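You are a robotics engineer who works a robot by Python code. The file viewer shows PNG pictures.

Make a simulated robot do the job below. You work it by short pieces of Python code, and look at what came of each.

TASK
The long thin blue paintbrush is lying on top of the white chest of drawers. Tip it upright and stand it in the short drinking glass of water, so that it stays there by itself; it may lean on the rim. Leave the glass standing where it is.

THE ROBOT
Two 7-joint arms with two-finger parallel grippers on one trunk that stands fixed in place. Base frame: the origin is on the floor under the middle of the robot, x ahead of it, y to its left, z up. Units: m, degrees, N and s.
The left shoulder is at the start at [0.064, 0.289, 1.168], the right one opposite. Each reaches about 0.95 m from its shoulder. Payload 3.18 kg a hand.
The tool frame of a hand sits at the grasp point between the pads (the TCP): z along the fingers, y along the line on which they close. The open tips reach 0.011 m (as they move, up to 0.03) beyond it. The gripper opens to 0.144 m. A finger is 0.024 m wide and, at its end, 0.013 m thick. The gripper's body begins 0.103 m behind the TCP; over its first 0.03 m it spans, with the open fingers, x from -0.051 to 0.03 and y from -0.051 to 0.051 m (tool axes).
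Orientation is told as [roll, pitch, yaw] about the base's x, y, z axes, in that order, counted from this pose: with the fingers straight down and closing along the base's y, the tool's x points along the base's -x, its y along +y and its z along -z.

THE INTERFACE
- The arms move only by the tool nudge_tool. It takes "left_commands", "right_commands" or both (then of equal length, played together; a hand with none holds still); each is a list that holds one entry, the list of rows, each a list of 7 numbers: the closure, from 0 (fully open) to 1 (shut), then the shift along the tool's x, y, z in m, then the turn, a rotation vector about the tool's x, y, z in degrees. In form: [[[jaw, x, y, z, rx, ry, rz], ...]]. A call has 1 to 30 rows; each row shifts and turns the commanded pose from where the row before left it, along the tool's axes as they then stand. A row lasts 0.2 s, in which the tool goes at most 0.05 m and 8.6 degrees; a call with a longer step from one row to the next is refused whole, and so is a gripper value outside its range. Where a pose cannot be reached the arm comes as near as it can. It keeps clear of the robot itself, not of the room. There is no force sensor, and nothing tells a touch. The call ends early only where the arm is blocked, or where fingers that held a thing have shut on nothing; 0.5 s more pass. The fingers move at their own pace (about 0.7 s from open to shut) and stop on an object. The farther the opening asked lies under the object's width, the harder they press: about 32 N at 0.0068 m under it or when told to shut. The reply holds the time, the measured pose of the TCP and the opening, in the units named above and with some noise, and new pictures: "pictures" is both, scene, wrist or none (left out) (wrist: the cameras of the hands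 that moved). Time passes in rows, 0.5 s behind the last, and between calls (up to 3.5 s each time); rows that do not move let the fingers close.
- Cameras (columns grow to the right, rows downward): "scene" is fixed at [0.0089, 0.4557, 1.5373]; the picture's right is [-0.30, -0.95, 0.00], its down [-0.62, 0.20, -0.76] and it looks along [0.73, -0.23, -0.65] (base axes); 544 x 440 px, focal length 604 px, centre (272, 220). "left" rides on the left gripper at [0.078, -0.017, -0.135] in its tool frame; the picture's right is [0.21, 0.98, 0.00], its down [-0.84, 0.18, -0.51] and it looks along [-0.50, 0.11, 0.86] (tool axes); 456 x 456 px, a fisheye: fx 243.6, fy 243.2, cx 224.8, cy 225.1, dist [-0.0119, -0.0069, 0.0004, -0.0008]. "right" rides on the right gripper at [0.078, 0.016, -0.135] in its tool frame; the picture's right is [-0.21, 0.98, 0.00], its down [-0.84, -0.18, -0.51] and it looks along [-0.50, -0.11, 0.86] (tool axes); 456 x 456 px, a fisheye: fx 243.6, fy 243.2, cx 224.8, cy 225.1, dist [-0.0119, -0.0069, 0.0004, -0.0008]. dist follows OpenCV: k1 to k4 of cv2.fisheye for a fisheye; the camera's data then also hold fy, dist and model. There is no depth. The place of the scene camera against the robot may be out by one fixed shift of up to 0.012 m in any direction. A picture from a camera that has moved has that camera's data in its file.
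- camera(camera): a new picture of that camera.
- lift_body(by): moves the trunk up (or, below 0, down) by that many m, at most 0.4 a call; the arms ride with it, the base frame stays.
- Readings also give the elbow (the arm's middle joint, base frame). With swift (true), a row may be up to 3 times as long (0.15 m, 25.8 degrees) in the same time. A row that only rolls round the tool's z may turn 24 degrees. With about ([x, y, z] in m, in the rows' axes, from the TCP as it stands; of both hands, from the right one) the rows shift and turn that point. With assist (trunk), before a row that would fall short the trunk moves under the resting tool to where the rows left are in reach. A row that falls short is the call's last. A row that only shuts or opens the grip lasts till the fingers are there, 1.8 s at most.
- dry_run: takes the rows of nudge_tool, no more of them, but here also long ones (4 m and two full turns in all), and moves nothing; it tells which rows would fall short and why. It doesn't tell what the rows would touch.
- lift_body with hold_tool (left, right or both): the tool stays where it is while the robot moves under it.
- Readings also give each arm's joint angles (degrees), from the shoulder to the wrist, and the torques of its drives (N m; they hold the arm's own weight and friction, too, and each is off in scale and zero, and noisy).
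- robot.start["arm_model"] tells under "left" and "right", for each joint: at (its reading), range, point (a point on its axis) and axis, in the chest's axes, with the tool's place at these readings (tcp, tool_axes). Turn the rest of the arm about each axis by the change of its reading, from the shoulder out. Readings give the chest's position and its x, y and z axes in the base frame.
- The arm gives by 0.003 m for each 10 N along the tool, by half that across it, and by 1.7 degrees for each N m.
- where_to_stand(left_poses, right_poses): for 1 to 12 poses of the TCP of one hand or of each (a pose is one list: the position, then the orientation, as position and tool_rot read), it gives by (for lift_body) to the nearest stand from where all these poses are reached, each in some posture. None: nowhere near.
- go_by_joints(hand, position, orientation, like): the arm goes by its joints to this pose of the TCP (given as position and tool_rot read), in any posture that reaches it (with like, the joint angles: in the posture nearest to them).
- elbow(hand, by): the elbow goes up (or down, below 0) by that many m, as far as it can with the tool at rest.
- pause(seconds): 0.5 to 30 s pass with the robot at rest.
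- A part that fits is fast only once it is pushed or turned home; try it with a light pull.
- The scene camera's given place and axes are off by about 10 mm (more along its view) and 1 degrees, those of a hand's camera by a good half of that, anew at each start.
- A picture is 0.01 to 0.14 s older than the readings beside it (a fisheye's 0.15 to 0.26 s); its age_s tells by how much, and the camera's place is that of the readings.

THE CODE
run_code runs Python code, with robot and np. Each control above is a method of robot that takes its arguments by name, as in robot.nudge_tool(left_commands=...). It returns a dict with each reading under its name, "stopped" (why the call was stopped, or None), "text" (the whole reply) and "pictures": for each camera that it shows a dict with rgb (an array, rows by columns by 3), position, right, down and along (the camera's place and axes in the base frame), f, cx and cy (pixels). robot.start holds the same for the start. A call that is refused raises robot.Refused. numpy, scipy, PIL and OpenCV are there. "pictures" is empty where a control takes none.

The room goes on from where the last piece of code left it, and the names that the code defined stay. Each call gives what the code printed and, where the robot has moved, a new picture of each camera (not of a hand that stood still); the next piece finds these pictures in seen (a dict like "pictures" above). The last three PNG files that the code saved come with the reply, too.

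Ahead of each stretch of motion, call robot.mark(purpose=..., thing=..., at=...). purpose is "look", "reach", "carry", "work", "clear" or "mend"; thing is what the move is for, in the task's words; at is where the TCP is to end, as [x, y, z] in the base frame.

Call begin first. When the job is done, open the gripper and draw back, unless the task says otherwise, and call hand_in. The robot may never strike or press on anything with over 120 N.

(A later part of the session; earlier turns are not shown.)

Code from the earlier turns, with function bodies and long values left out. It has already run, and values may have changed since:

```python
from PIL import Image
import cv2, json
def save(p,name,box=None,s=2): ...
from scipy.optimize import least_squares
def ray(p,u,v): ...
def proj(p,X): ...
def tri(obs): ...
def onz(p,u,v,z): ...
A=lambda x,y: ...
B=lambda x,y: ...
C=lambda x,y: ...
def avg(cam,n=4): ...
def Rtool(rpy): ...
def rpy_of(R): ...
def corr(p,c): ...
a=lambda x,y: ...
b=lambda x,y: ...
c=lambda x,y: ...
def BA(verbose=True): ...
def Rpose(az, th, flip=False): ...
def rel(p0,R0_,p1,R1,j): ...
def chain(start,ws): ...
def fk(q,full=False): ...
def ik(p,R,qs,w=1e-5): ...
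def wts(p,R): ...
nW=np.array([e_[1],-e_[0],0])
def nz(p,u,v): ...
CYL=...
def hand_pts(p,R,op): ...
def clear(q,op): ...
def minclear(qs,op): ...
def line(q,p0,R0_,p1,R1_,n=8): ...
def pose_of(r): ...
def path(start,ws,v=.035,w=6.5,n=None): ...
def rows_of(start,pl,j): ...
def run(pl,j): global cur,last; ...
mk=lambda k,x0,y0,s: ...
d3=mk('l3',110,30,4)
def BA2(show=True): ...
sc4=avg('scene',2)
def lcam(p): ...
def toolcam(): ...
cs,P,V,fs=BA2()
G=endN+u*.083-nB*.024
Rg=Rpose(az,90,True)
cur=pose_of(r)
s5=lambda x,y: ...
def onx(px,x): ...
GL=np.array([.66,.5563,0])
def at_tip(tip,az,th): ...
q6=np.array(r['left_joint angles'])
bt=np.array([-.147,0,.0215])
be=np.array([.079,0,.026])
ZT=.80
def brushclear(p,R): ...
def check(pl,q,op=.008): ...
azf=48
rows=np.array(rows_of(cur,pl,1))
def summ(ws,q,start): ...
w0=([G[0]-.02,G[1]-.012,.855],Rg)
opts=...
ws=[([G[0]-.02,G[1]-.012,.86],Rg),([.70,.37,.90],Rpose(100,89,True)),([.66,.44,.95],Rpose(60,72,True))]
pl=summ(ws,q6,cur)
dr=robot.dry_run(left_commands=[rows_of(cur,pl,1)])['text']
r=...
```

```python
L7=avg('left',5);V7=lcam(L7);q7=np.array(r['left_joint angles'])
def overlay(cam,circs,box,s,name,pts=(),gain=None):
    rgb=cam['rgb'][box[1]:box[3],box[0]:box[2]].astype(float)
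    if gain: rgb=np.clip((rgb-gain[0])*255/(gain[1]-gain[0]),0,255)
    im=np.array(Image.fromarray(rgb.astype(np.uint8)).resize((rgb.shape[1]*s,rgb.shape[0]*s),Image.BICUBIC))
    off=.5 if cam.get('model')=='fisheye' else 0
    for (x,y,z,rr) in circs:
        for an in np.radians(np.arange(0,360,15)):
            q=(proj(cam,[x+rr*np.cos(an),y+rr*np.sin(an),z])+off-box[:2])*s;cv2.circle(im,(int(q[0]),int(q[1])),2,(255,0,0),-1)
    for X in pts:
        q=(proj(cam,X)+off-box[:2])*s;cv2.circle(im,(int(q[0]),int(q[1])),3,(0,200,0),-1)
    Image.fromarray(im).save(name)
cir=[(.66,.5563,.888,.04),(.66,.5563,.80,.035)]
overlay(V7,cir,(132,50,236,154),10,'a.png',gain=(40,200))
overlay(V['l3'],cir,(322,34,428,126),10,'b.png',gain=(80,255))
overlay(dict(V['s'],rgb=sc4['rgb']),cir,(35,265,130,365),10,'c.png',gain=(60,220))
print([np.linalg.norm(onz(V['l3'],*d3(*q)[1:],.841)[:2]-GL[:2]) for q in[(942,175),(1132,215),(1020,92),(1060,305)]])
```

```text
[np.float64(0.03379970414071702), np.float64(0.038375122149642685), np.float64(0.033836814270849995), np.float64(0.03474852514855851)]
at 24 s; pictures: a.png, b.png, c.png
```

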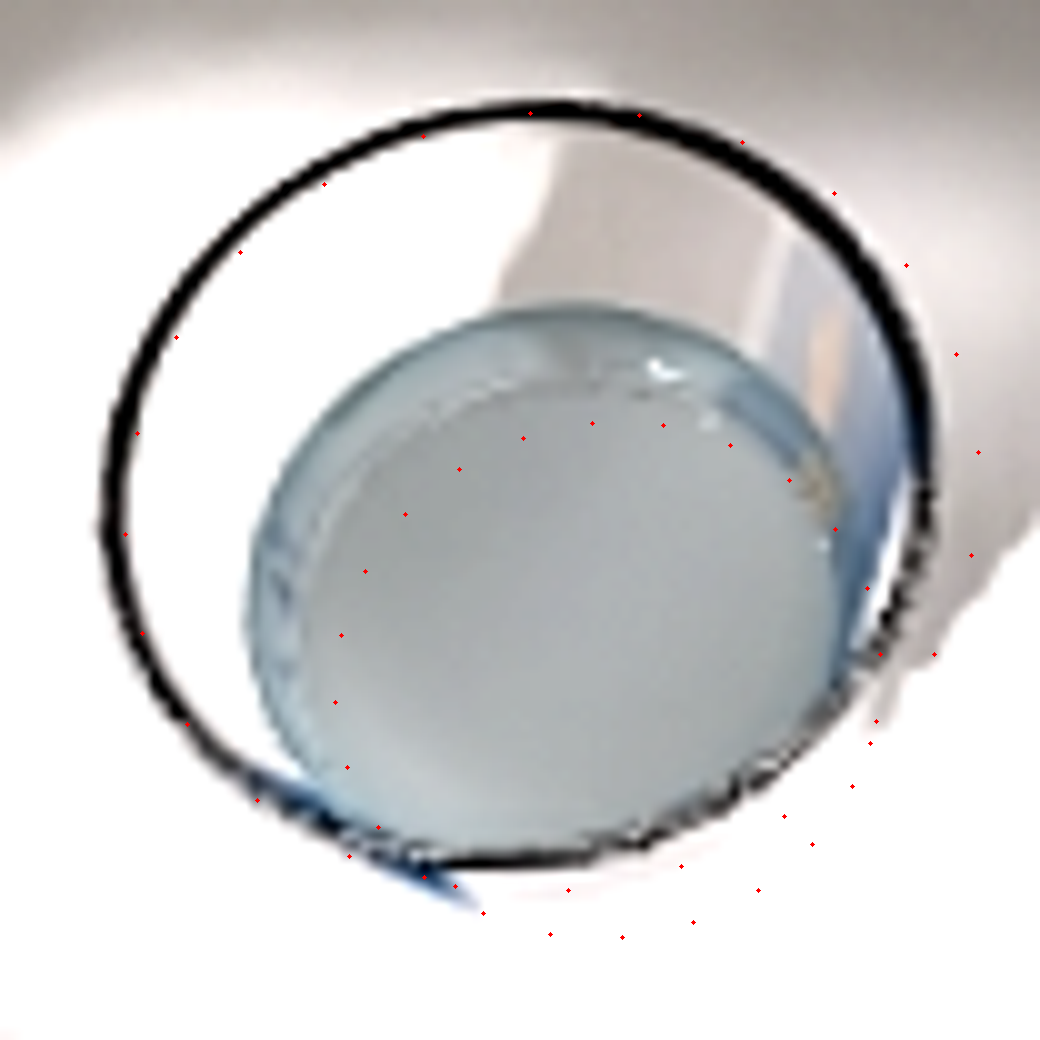

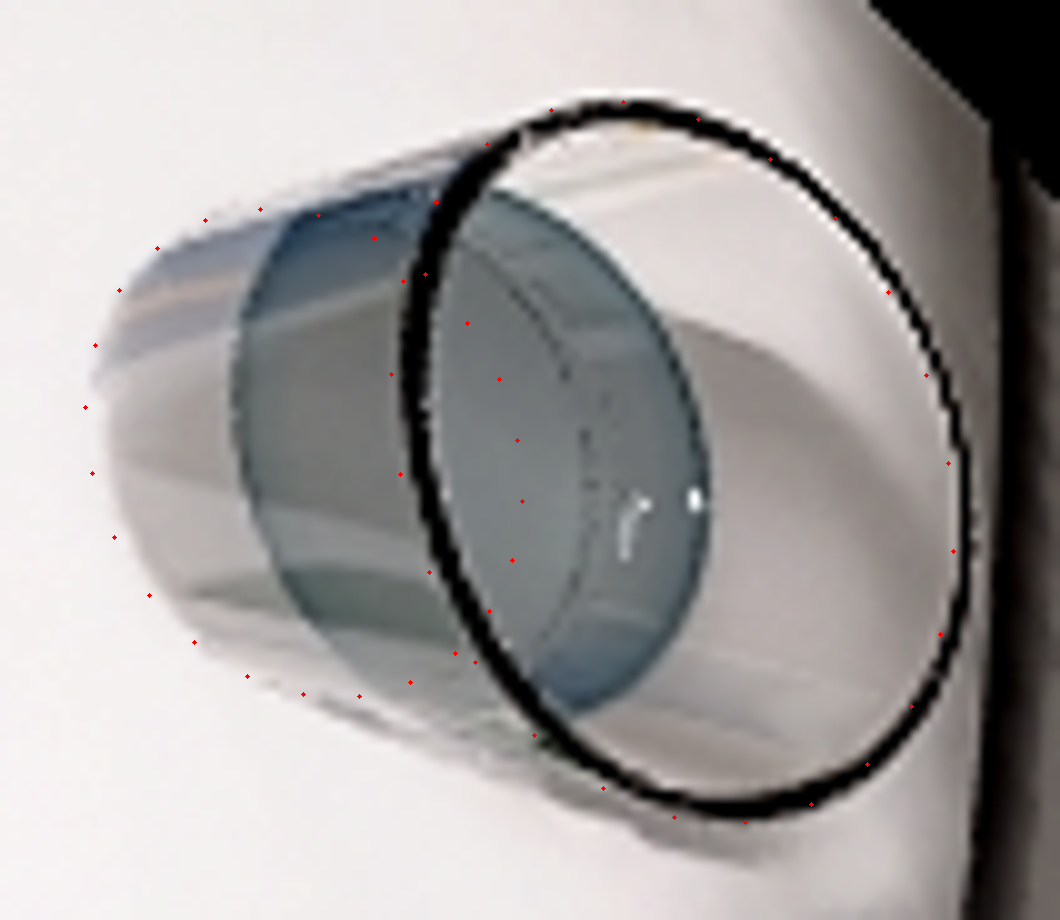

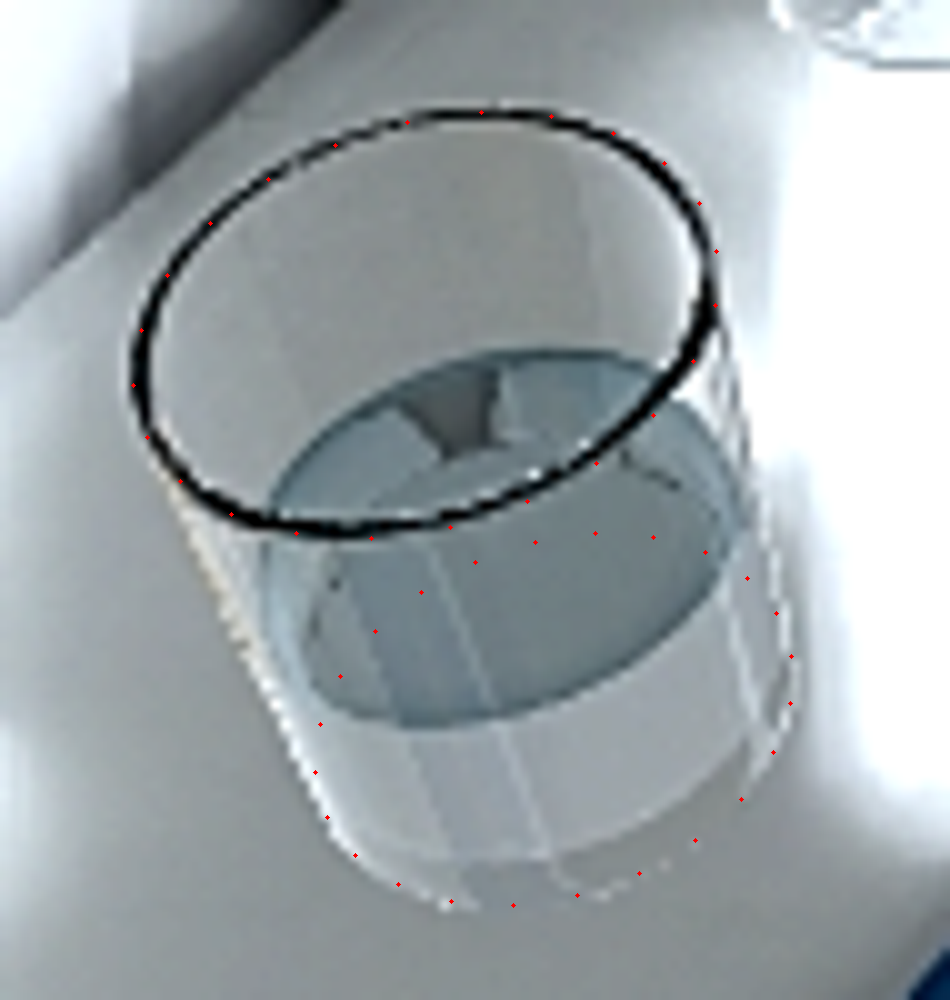

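```python
obsR=[(V7,132+x/10-.5,50+y/10-.5) for x,y in[(540,110),(110,520),(480,860),(923,440),(790,197),(240,232),(188,720),(780,775)]]+[(V['l3'],322+x/10-.5,34+y/10-.5) for x,y in[(625,110),(415,370),(745,808),(966,540),(850,225),(520,668)]]+[(V['s'],35+x/10,265+y/10) for x,y in[(490,114),(141,380),(350,530),(709,290)]]
f=lambda x:[np.linalg.norm((lambda o,d:o+d*(x[2]-o[2])/d[2])(*ray(*o))[:2]-x[:2])-x[3] for o in obsR]
s=least_squares(f,[.66,.556,.888,.039]);print(s.x.round(4),np.abs(s.fun).max().round(4))
GL=np.array([s.x[0],s.x[1],0]);ZR=s.x[2];azf=50
h=np.array([np.cos(np.radians(azf)),np.sin(np.radians(azf)),0])
ws=[([.655,.515,1.032],Rpose(48,42,True)),at_tip(GL-.003*h+[0,0,.915],azf,10)]
pl=summ(ws,q7,cur)
more=[at_tip(GL-.012*h+[0,0,.83],azf,14),at_tip(GL-.028*h+[0,0,.812],azf,36)]
dr=robot.dry_run(left_commands=[rows_of(cur,pl+more,1)])['text'];print(dr)
if 'every row' in dr: r=run(pl,1)
```

```text
[0.6581 0.5568 0.8914 0.0383] 0.0017
13 q6min -152.0 q5max 146.0 q1max 155.0 end [ 138.   72.  -80.  128.   78. -142.  -47.] elbz 1.012
    {'glass': 0.074, 'bottle': 0.09, 'spray': 0.176, 'jug': 0.095, 'jughandle': 0.13, 'sponge': 0.255, 'soap': 0.165, 'shelf': 0.106, 'wall': 0.092, 'top': 0.152, 'rhand': 0.165}
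    {'glass': 0.024, 'bottle': 0.088, 'spray': 0.202, 'jug': 0.148, 'jughandle': 0.111, 'sponge': 0.177, 'soap': 0.085, 'top': 0.097, 'wall': 0.091}
every row is in reach
off [-0.0005 -0.0018 -0.0005] 0.4
time_s: 27.4
left_position: [0.6585, 0.556, 1.063]
left_tool_rot: [-2.0, 79.8, -132.0]
left_opening: 0.0074
left_joint angles: [136.8, 72.2, -77.7, 128.0, 78.3, -142.6, -47.2]
left_joint torques: [13.8, -3.71, 9.42, -2.24, -1.4, -0.78, 0.13]
left_elbow: [0.3079, 0.628, 1.0088]
left joints allow a turn about the tool's z of: [120.0, -220.0]
trunk travel left (down, up): [-0.07, 0.3]
chest position: [0.1537, 0.0007, 0.9882]
chest axes: [[0.808, 0.0, -0.5892], [0.0, 1.0, 0.0], [0.5892, 0.0, 0.808]]
at 27 s; pictures: scene, left
```

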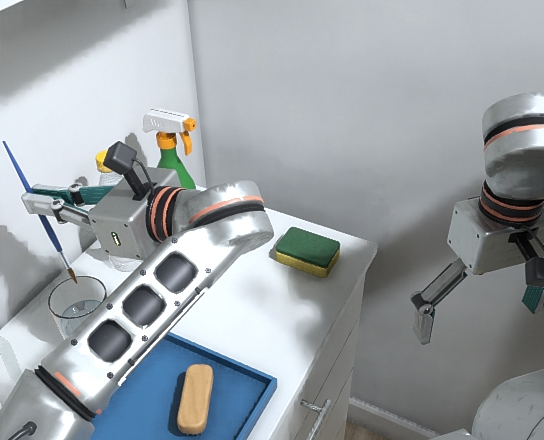

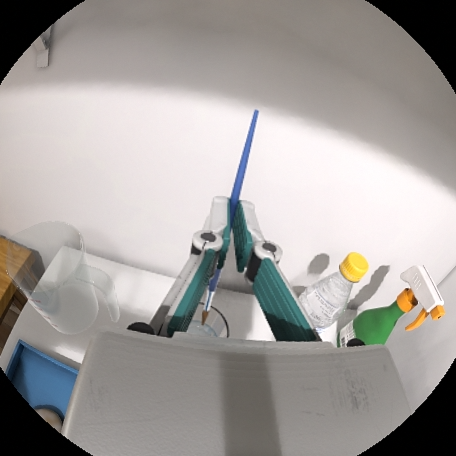

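```python
L8=avg('left',3);sc8=avg('scene',2);V8=lcam(L8);t,R=pose_of(r);q8=np.array(r['left_joint angles'])
cir=[(GL[0],GL[1],ZR,.0383)]
overlay(V8,cir,(160,270,260,345),10,'a.png',pts=[t+R@bt])
overlay(dict(V['s'],rgb=sc8['rgb']),cir,(0,130,140,345),5,'b.png',pts=[t+R@bt,t+R@be])
ws=[at_tip(GL-.008*h+[0,0,.86],azf,14),at_tip(GL-.018*h+[0,0,.822],azf,27)]
pl=summ(ws,q8,cur)
fin=at_tip(GL-.028*h+[0,0,.812],azf,36);print(fin[0],brushclear(*fin))
for p,R in pl+[fin]:
    a_,b_=p+R@bt,p+R@be;x=a_+(b_-a_)*(ZR-a_[2])/(b_[2]-a_[2]);print('tip',round((a_-GL)@h,4),a_[2].round(4),'at rim',round((x-GL)@h,4))
```

```text
7 q6min -142.0 q5max 82.0 q1max 136.0 end [ 132.   75.  -79.  122.   82. -130.  -51.] elbz 0.995
    {'glass': 0.05, 'bottle': 0.107, 'spray': 0.202, 'jug': 0.085, 'jughandle': 0.085, 'sponge': 0.242, 'soap': 0.142, 'shelf': 0.185, 'wall': 0.063, 'top': 0.135, 'rhand': 0.183}
    {'glass': 0.0, 'bottle': 0.133, 'spray': 0.251, 'jug': 0.147, 'jughandle': 0.111, 'sponge': 0.303, 'soap': 0.146, 'top': 0.022, 'wall': 0.047}
[0.68446782 0.58818163 0.94356288] {'glass': np.float64(0.0), 'bottle': np.float64(0.13309791067747107), 'spray': np.float64(0.2506040108738165), 'jug': np.float64(0.1472115446721553), 'jughandle': np.float64(0.11075439937558682), 'sponge': np.float64(0.29690838647779266), 'soap': np.float64(0.13652815884591007), 'top': np.float64(0.01200000000000001), 'wall': np.float64(0.027459492296830312)}
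tip -0.0042 0.9059 at rim -0.0072
tip -0.0054 0.8875 at rim -0.0045
tip -0.0069 0.8658 at rim -0.0004
tip -0.0113 0.848 at rim 0.0026
tip -0.0157 0.8335 at rim 0.0084
tip -0.0177 0.8252 at rim 0.0152
tip -0.018 0.822 at rim 0.0191
tip -0.028 0.812 at rim 0.0321
at 27 s; pictures: a.png, b.png
```

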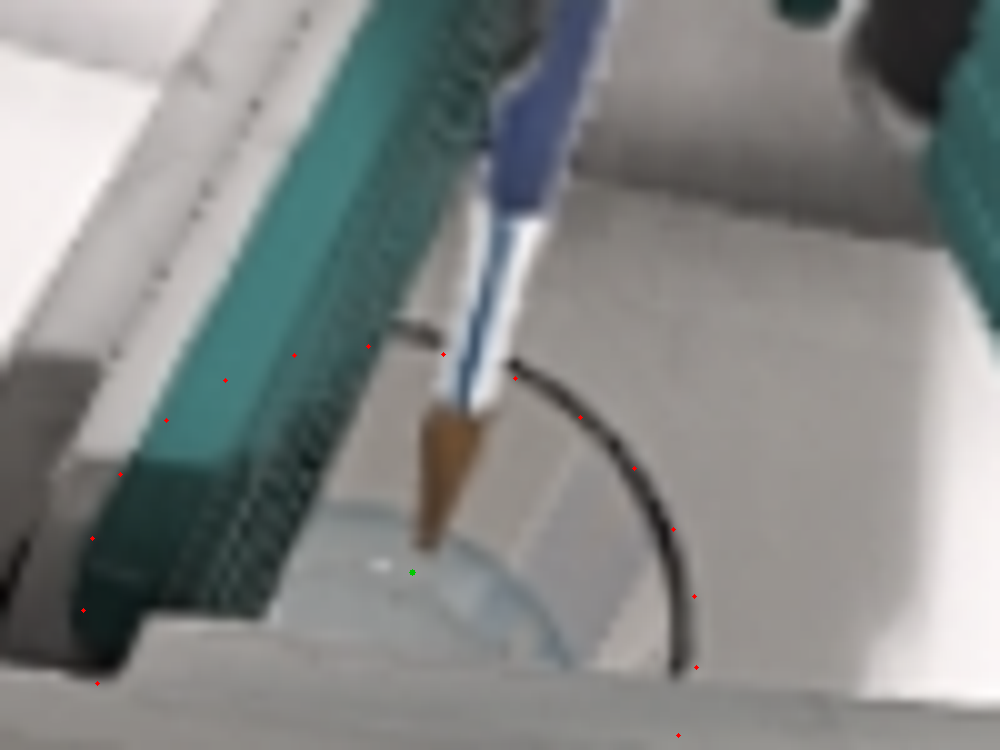

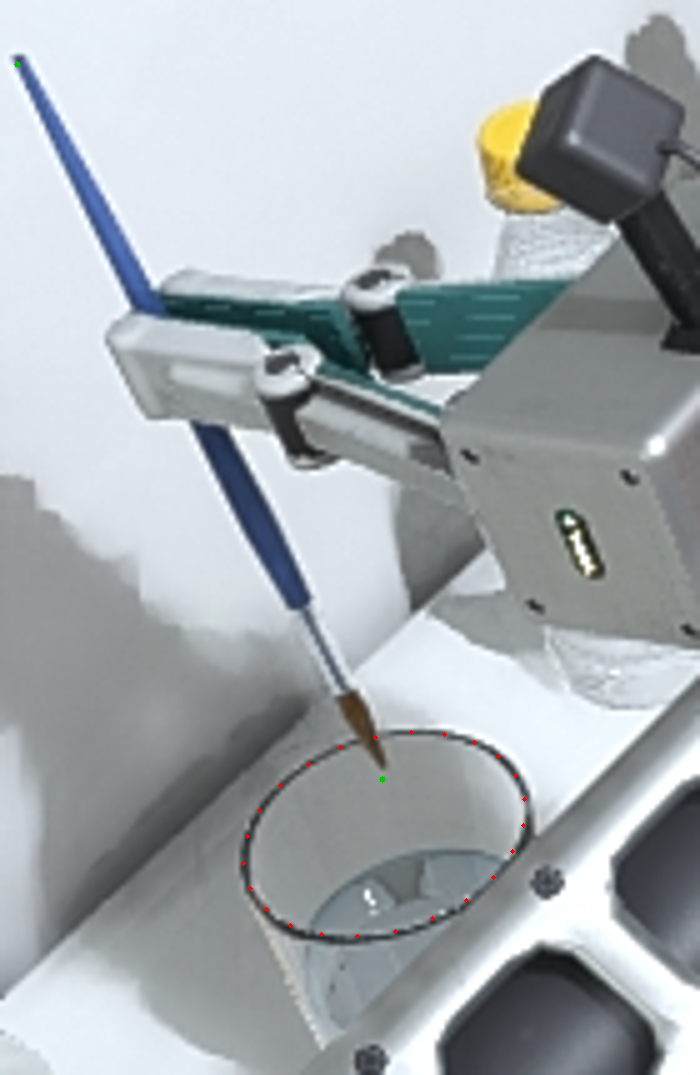

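```python
fin=at_tip(GL-.028*h+[0,0,.8125],azf,36)
ws=[at_tip(GL-.008*h+[0,0,.86],azf,14),at_tip(GL-.019*h+[0,0,.823],azf,27),fin]
pl=path(cur,ws,v=.02,w=3.5);print(len(pl))
dr=robot.dry_run(left_commands=[rows_of(cur,pl,1)])['text'];print(dr)
robot.mark(purpose='carry',thing='blue paintbrush into the glass of water',at=list(map(float,fin[0])))
if 'every row' in dr: r=run(pl,1)
L9=avg('left',4);sc9=avg('scene',3);V9=lcam(L9);t,R=pose_of(r)
cir=[(GL[0],GL[1],ZR,.0383),(GL[0],GL[1],.811,.032)]
overlay(V9,cir,(160,220,280,345),9,'a.png',pts=[t+R@bt])
overlay(dict(V['s'],rgb=sc9['rgb']),cir,(0,200,140,365),7,'b.png',pts=[t+R@bt,t+R@be])
```

```text
12
every row is in reach
off [-0.0013 -0.0013  0.0005] 0.36
time_s: 30.2
left_position: [0.6832, 0.5869, 0.9446]
left_tool_rot: [-0.6, 54.0, -130.4]
left_opening: 0.0074
left_joint angles: [130.5, 73.8, -75.9, 115.8, 89.5, -128.0, -55.6]
left_joint torques: [15.06, -1.97, 10.52, -1.88, -0.97, -0.53, 0.11]
left_elbow: [0.3002, 0.6313, 0.9972]
left joints allow a turn about the tool's z of: [110.0, -220.0]
trunk travel left (down, up): [-0.07, 0.3]
chest position: [0.1537, 0.0007, 0.9882]
chest axes: [[0.808, 0.0, -0.5892], [0.0, 1.0, 0.0], [0.5892, 0.0, 0.808]]
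at 30 s; pictures: scene, left, a.png, b.png
```

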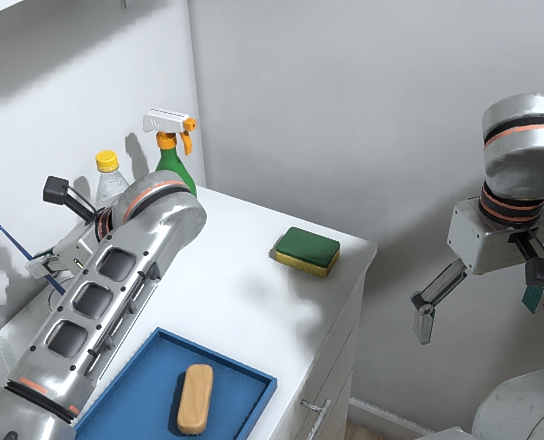

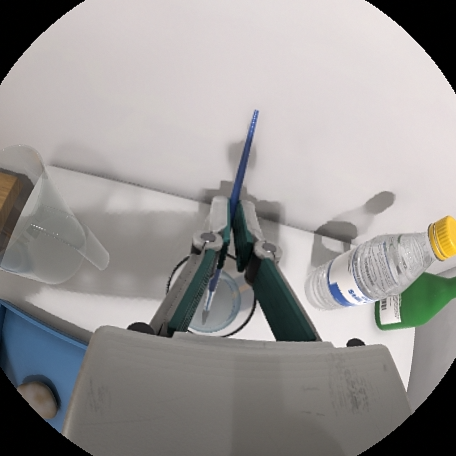

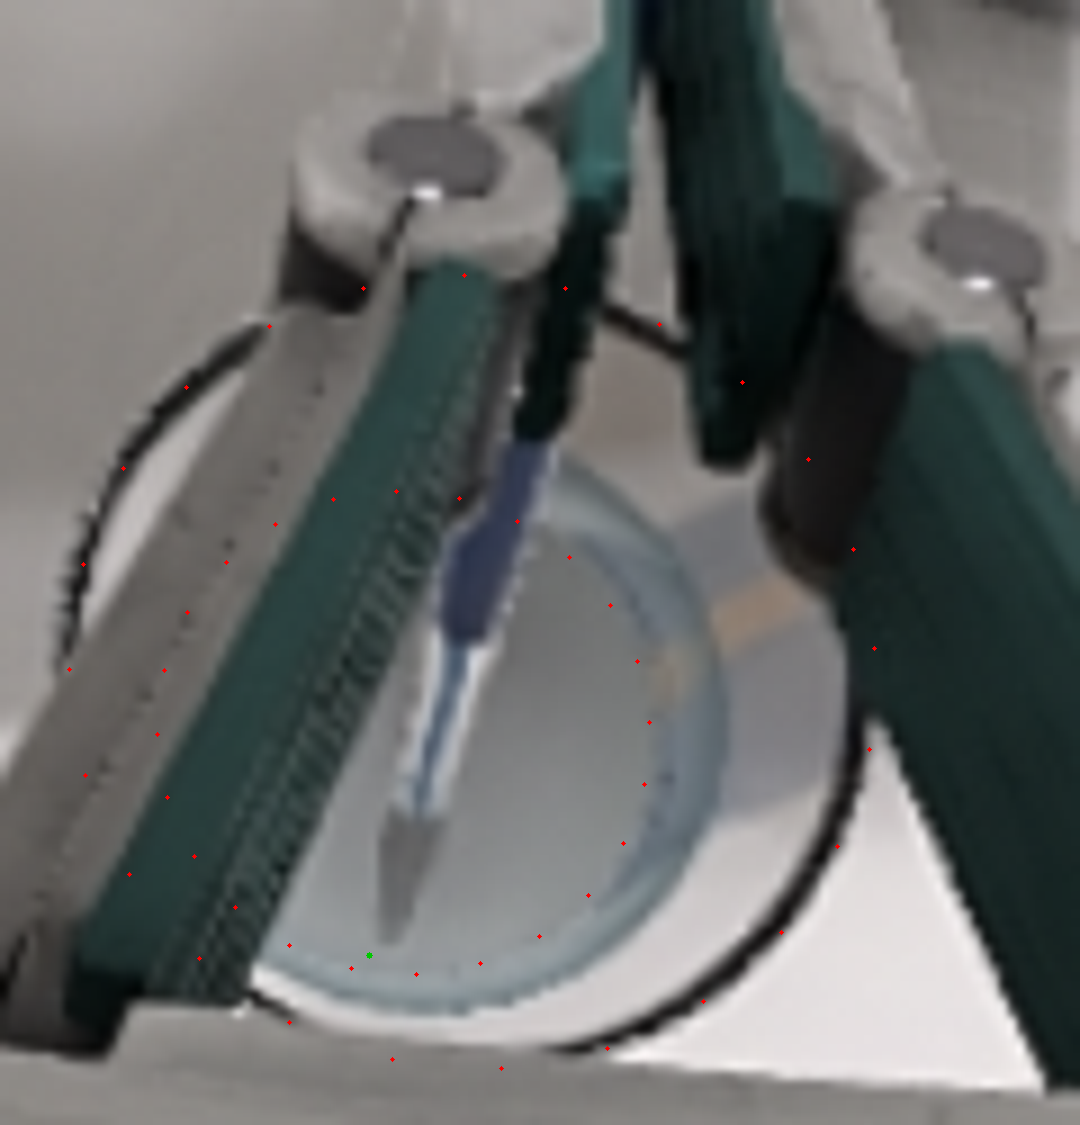

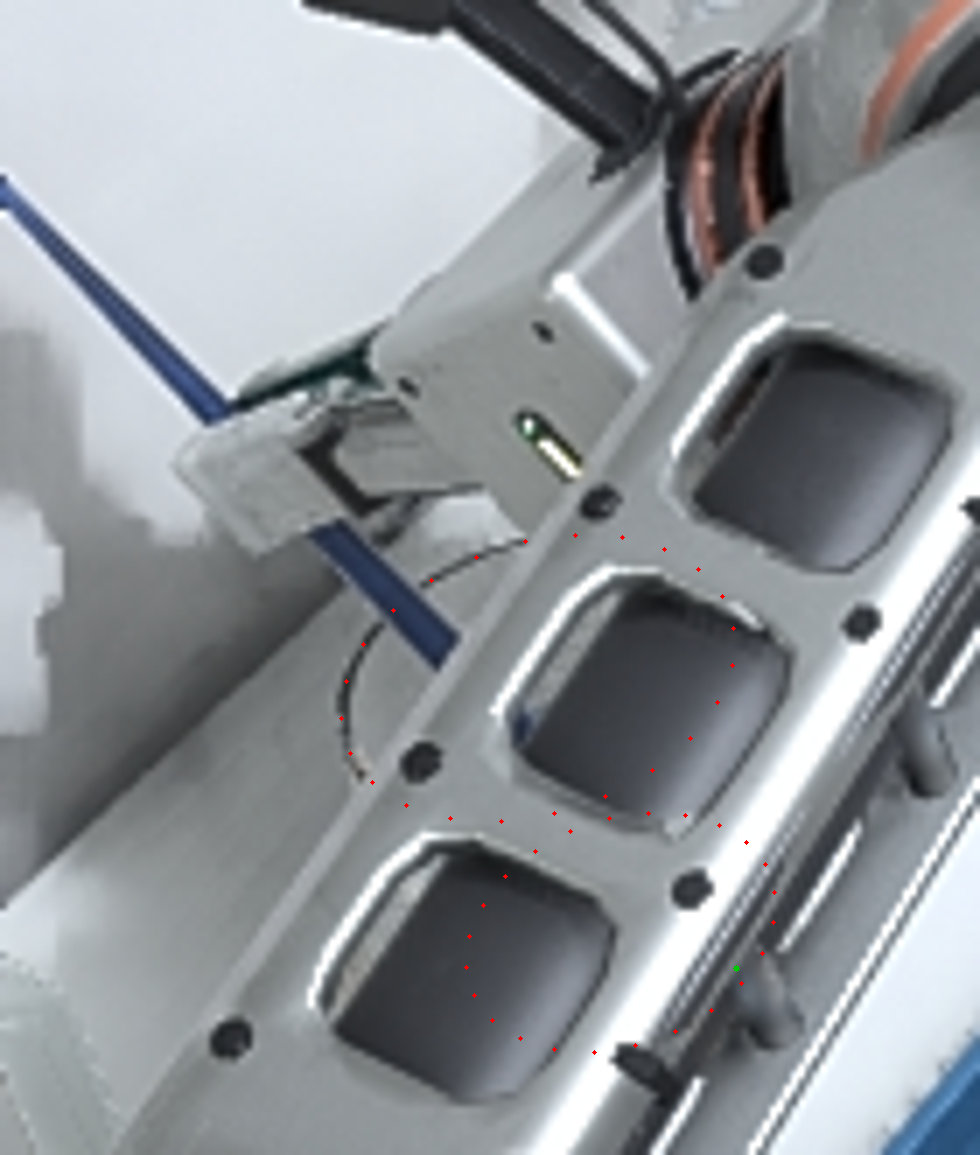

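```python
robot.mark(purpose='clear',thing='blue paintbrush',at=[.60,.46,1.03])
r=run([cur]*3,[.91,.84,.72])
L10=avg('left',3);sc10=avg('scene',3)
overlay(lcam(L10),cir,(140,95,320,345),5,'a.png')
overlay(dict(V['s'],rgb=sc10['rgb']),cir,(0,200,140,365),7,'b.png')
```

```text
off [-0.0012 -0.0014  0.0003] 0.36
time_s: 31.5
left_position: [0.6833, 0.5868, 0.9444]
left_tool_rot: [-0.6, 54.0, -130.4]
left_opening: 0.0401
left_joint angles: [130.5, 73.8, -75.9, 115.8, 89.5, -128.1, -55.5]
left_joint torques: [15.28, -1.52, 11.03, -1.08, -1.09, -0.38, 0.09]
left_elbow: [0.2996, 0.6314, 0.9938]
left joints allow a turn about the tool's z of: [110.0, -220.0]
trunk travel left (down, up): [-0.07, 0.3]
chest position: [0.1537, 0.0007, 0.9882]
chest axes: [[0.8079, 0.0, -0.5893], [0.0, 1.0, 0.0], [0.5893, 0.0, 0.8079]]
at 32 s; pictures: scene, left, a.png, b.png
```

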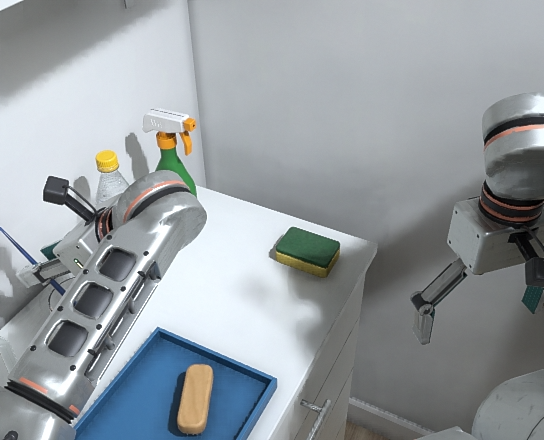

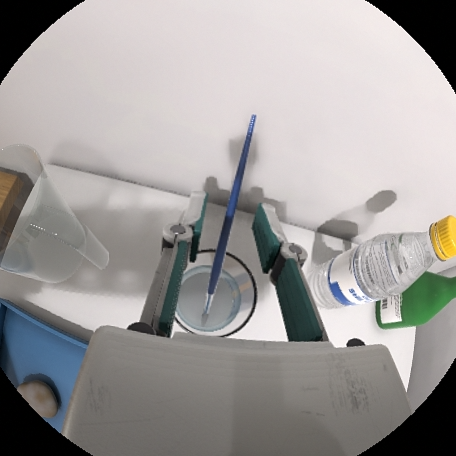

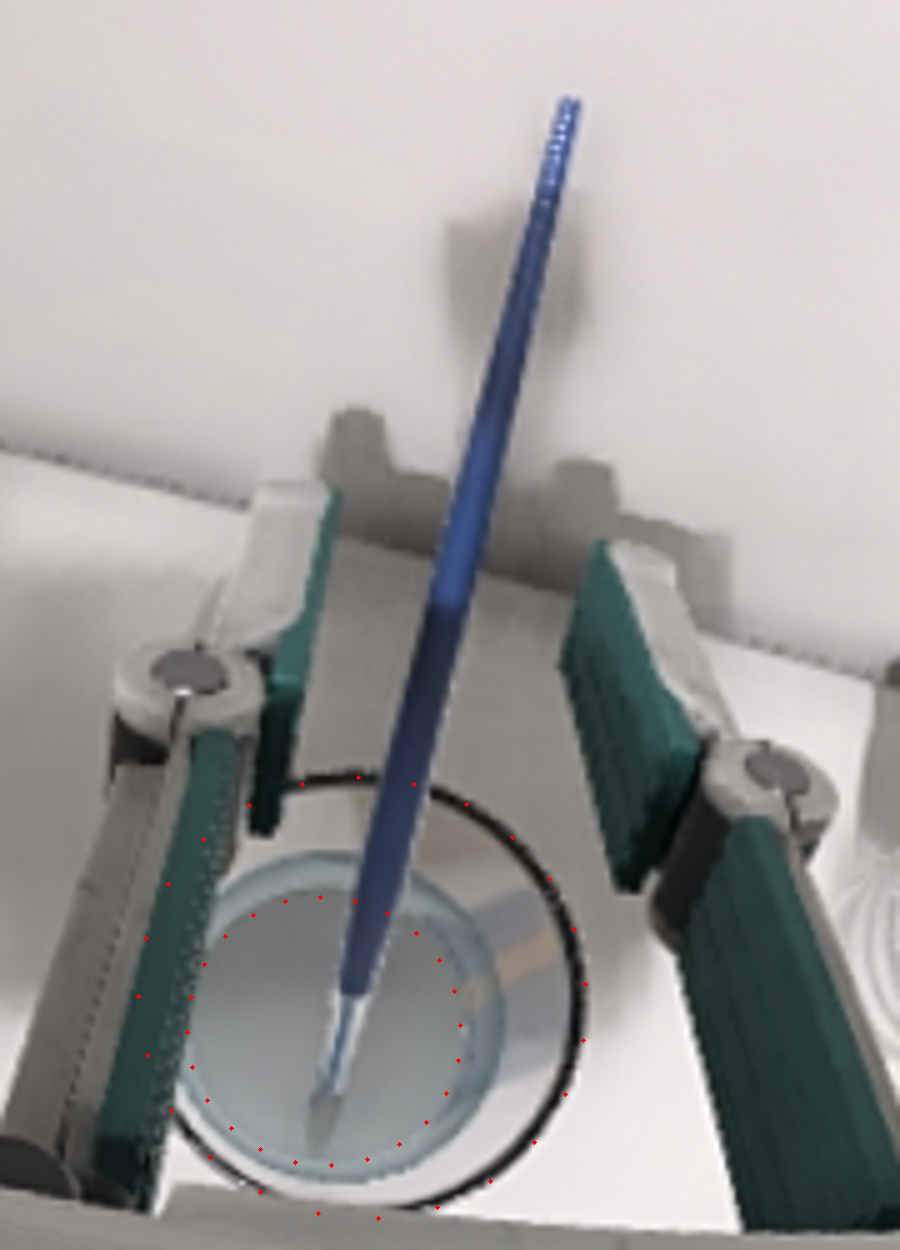

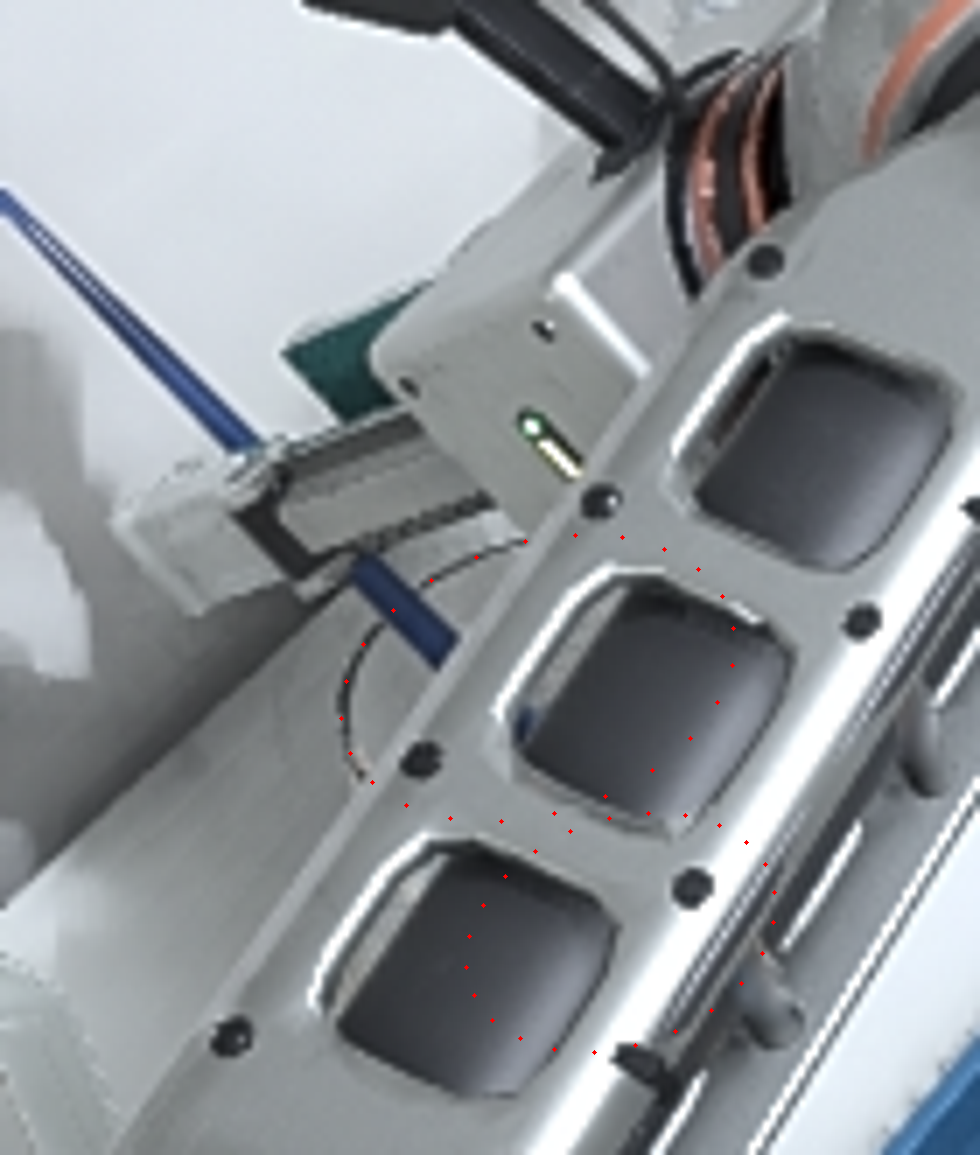

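```python
q10=np.array(r['left_joint angles'])
ws=[(cur[0]-.04*cur[1][:,2],cur[1]),([.61,.475,.995],Rpose(48,36,True))]
pl=summ(ws,q10,cur)
q=q10;qs=[]
for p,R in pl: q,e=ik(p,R,q);qs.append(q)
mc=minclear(qs,.144);print(mc)
js=np.maximum(0,.72-.15*np.arange(1,len(pl)+1))
dr=robot.dry_run(left_commands=[rows_of(cur,pl,js)])['text'];print(dr)
if 'every row' in dr and min(mc.values())>.02:
    robot.mark(purpose='clear',thing='blue paintbrush',at=[.61,.475,.995])
    r=run(pl,js)
    L11=avg('left',3);overlay(lcam(L11),cir,(110,110,330,300),5,'a.png')
```

```text
7 q6min -157.0 q5max 129.0 q1max 157.0 end [ 157.   67.  -93.  131.  129. -157.  -17.] elbz 0.997
    {'glass': 0.058, 'bottle': 0.115, 'spray': 0.21, 'jug': 0.094, 'jughandle': 0.095, 'sponge': 0.24, 'soap': 0.157, 'shelf': 0.165, 'wall': 0.102, 'top': 0.147, 'rhand': 0.114}
    {'glass': 0.002, 'bottle': 0.128, 'spray': 0.235, 'jug': 0.149, 'jughandle': 0.113, 'sponge': 0.222, 'soap': 0.036, 'top': 0.043, 'wall': 0.076}
{'glass': 0.059, 'bottle': 0.045, 'spray': 0.154, 'jug': 0.057, 'jughandle': 0.025, 'sponge': 0.229, 'soap': 0.152, 'shelf': 0.165, 'wall': 0.069, 'top': 0.135, 'rhand': 0.114}
every row is in reach
off [-0.0005 -0.0012 -0.0009] 0.14
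time_s: 33.4
left_position: [0.6095, 0.4738, 0.9941]
left_tool_rot: [-0.1, 54.1, -132.0]
left_opening: 0.1441
left_joint angles: [155.1, 67.1, -90.6, 131.2, 130.8, -159.7, -14.9]
left_joint torques: [14.39, -6.05, 8.7, -4.02, -0.9, -0.77, 0.11]
left_elbow: [0.319, 0.6121, 1.0604]
left joints allow a turn about the tool's z of: [160.0, -190.0]
trunk travel left (down, up): [-0.07, 0.3]
chest position: [0.1537, 0.0008, 0.9882]
chest axes: [[0.808, -0.0001, -0.5892], [0.0, 1.0, -0.0001], [0.5892, 0.0001, 0.808]]
at 33 s; pictures: scene, left, a.png
```

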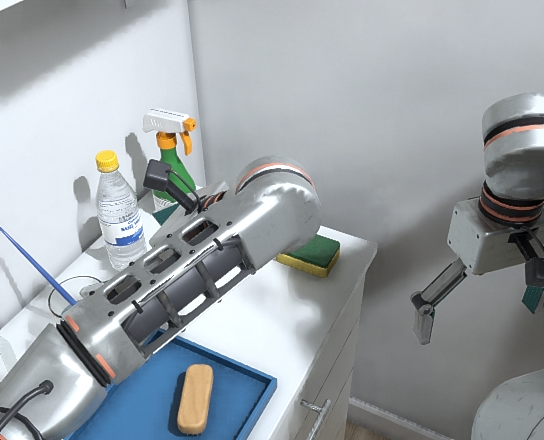

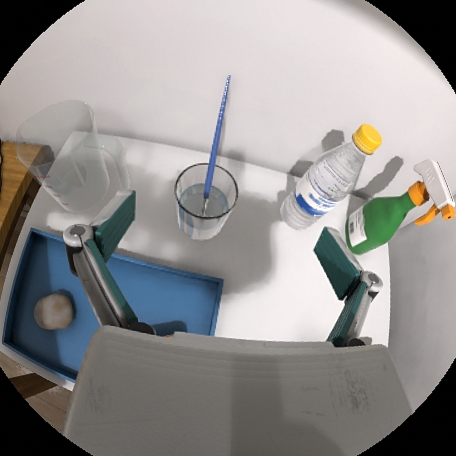

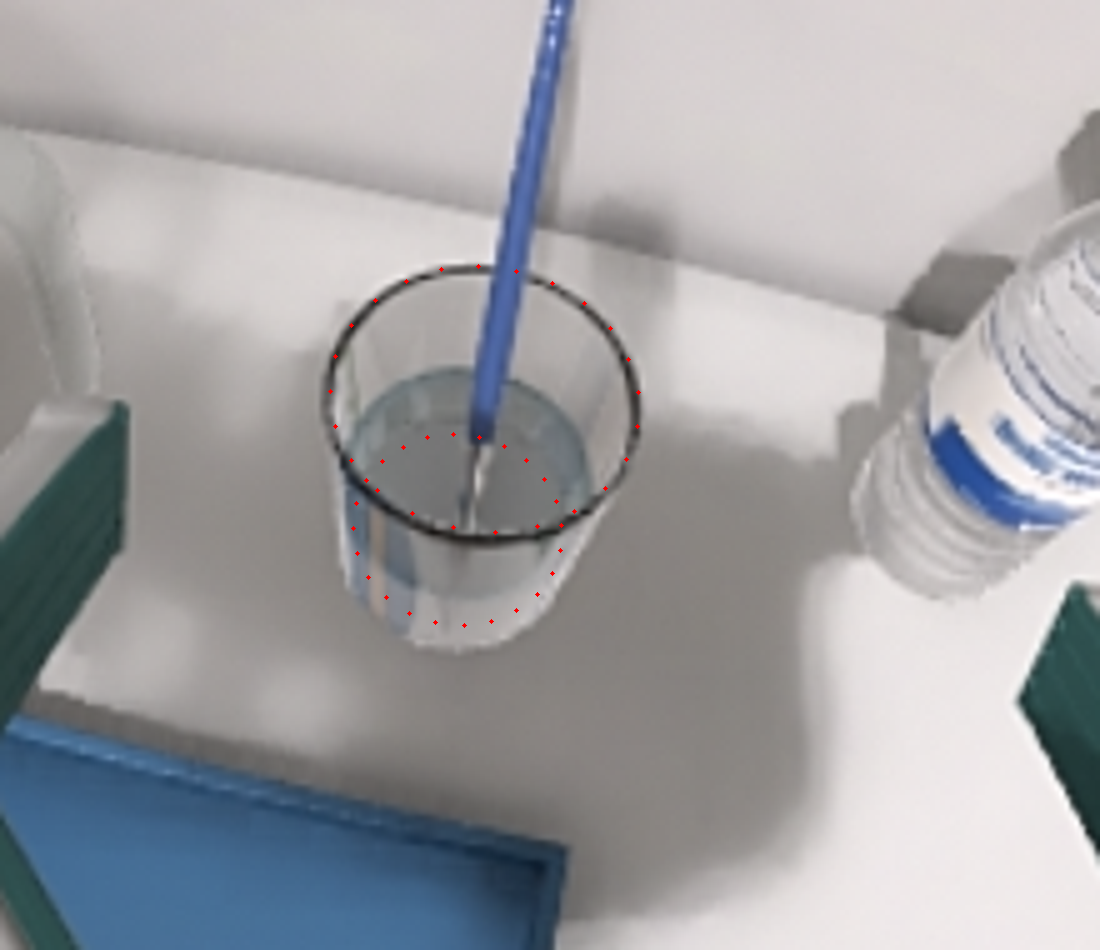

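Request:
hand_in()

```text
Handed in.
```

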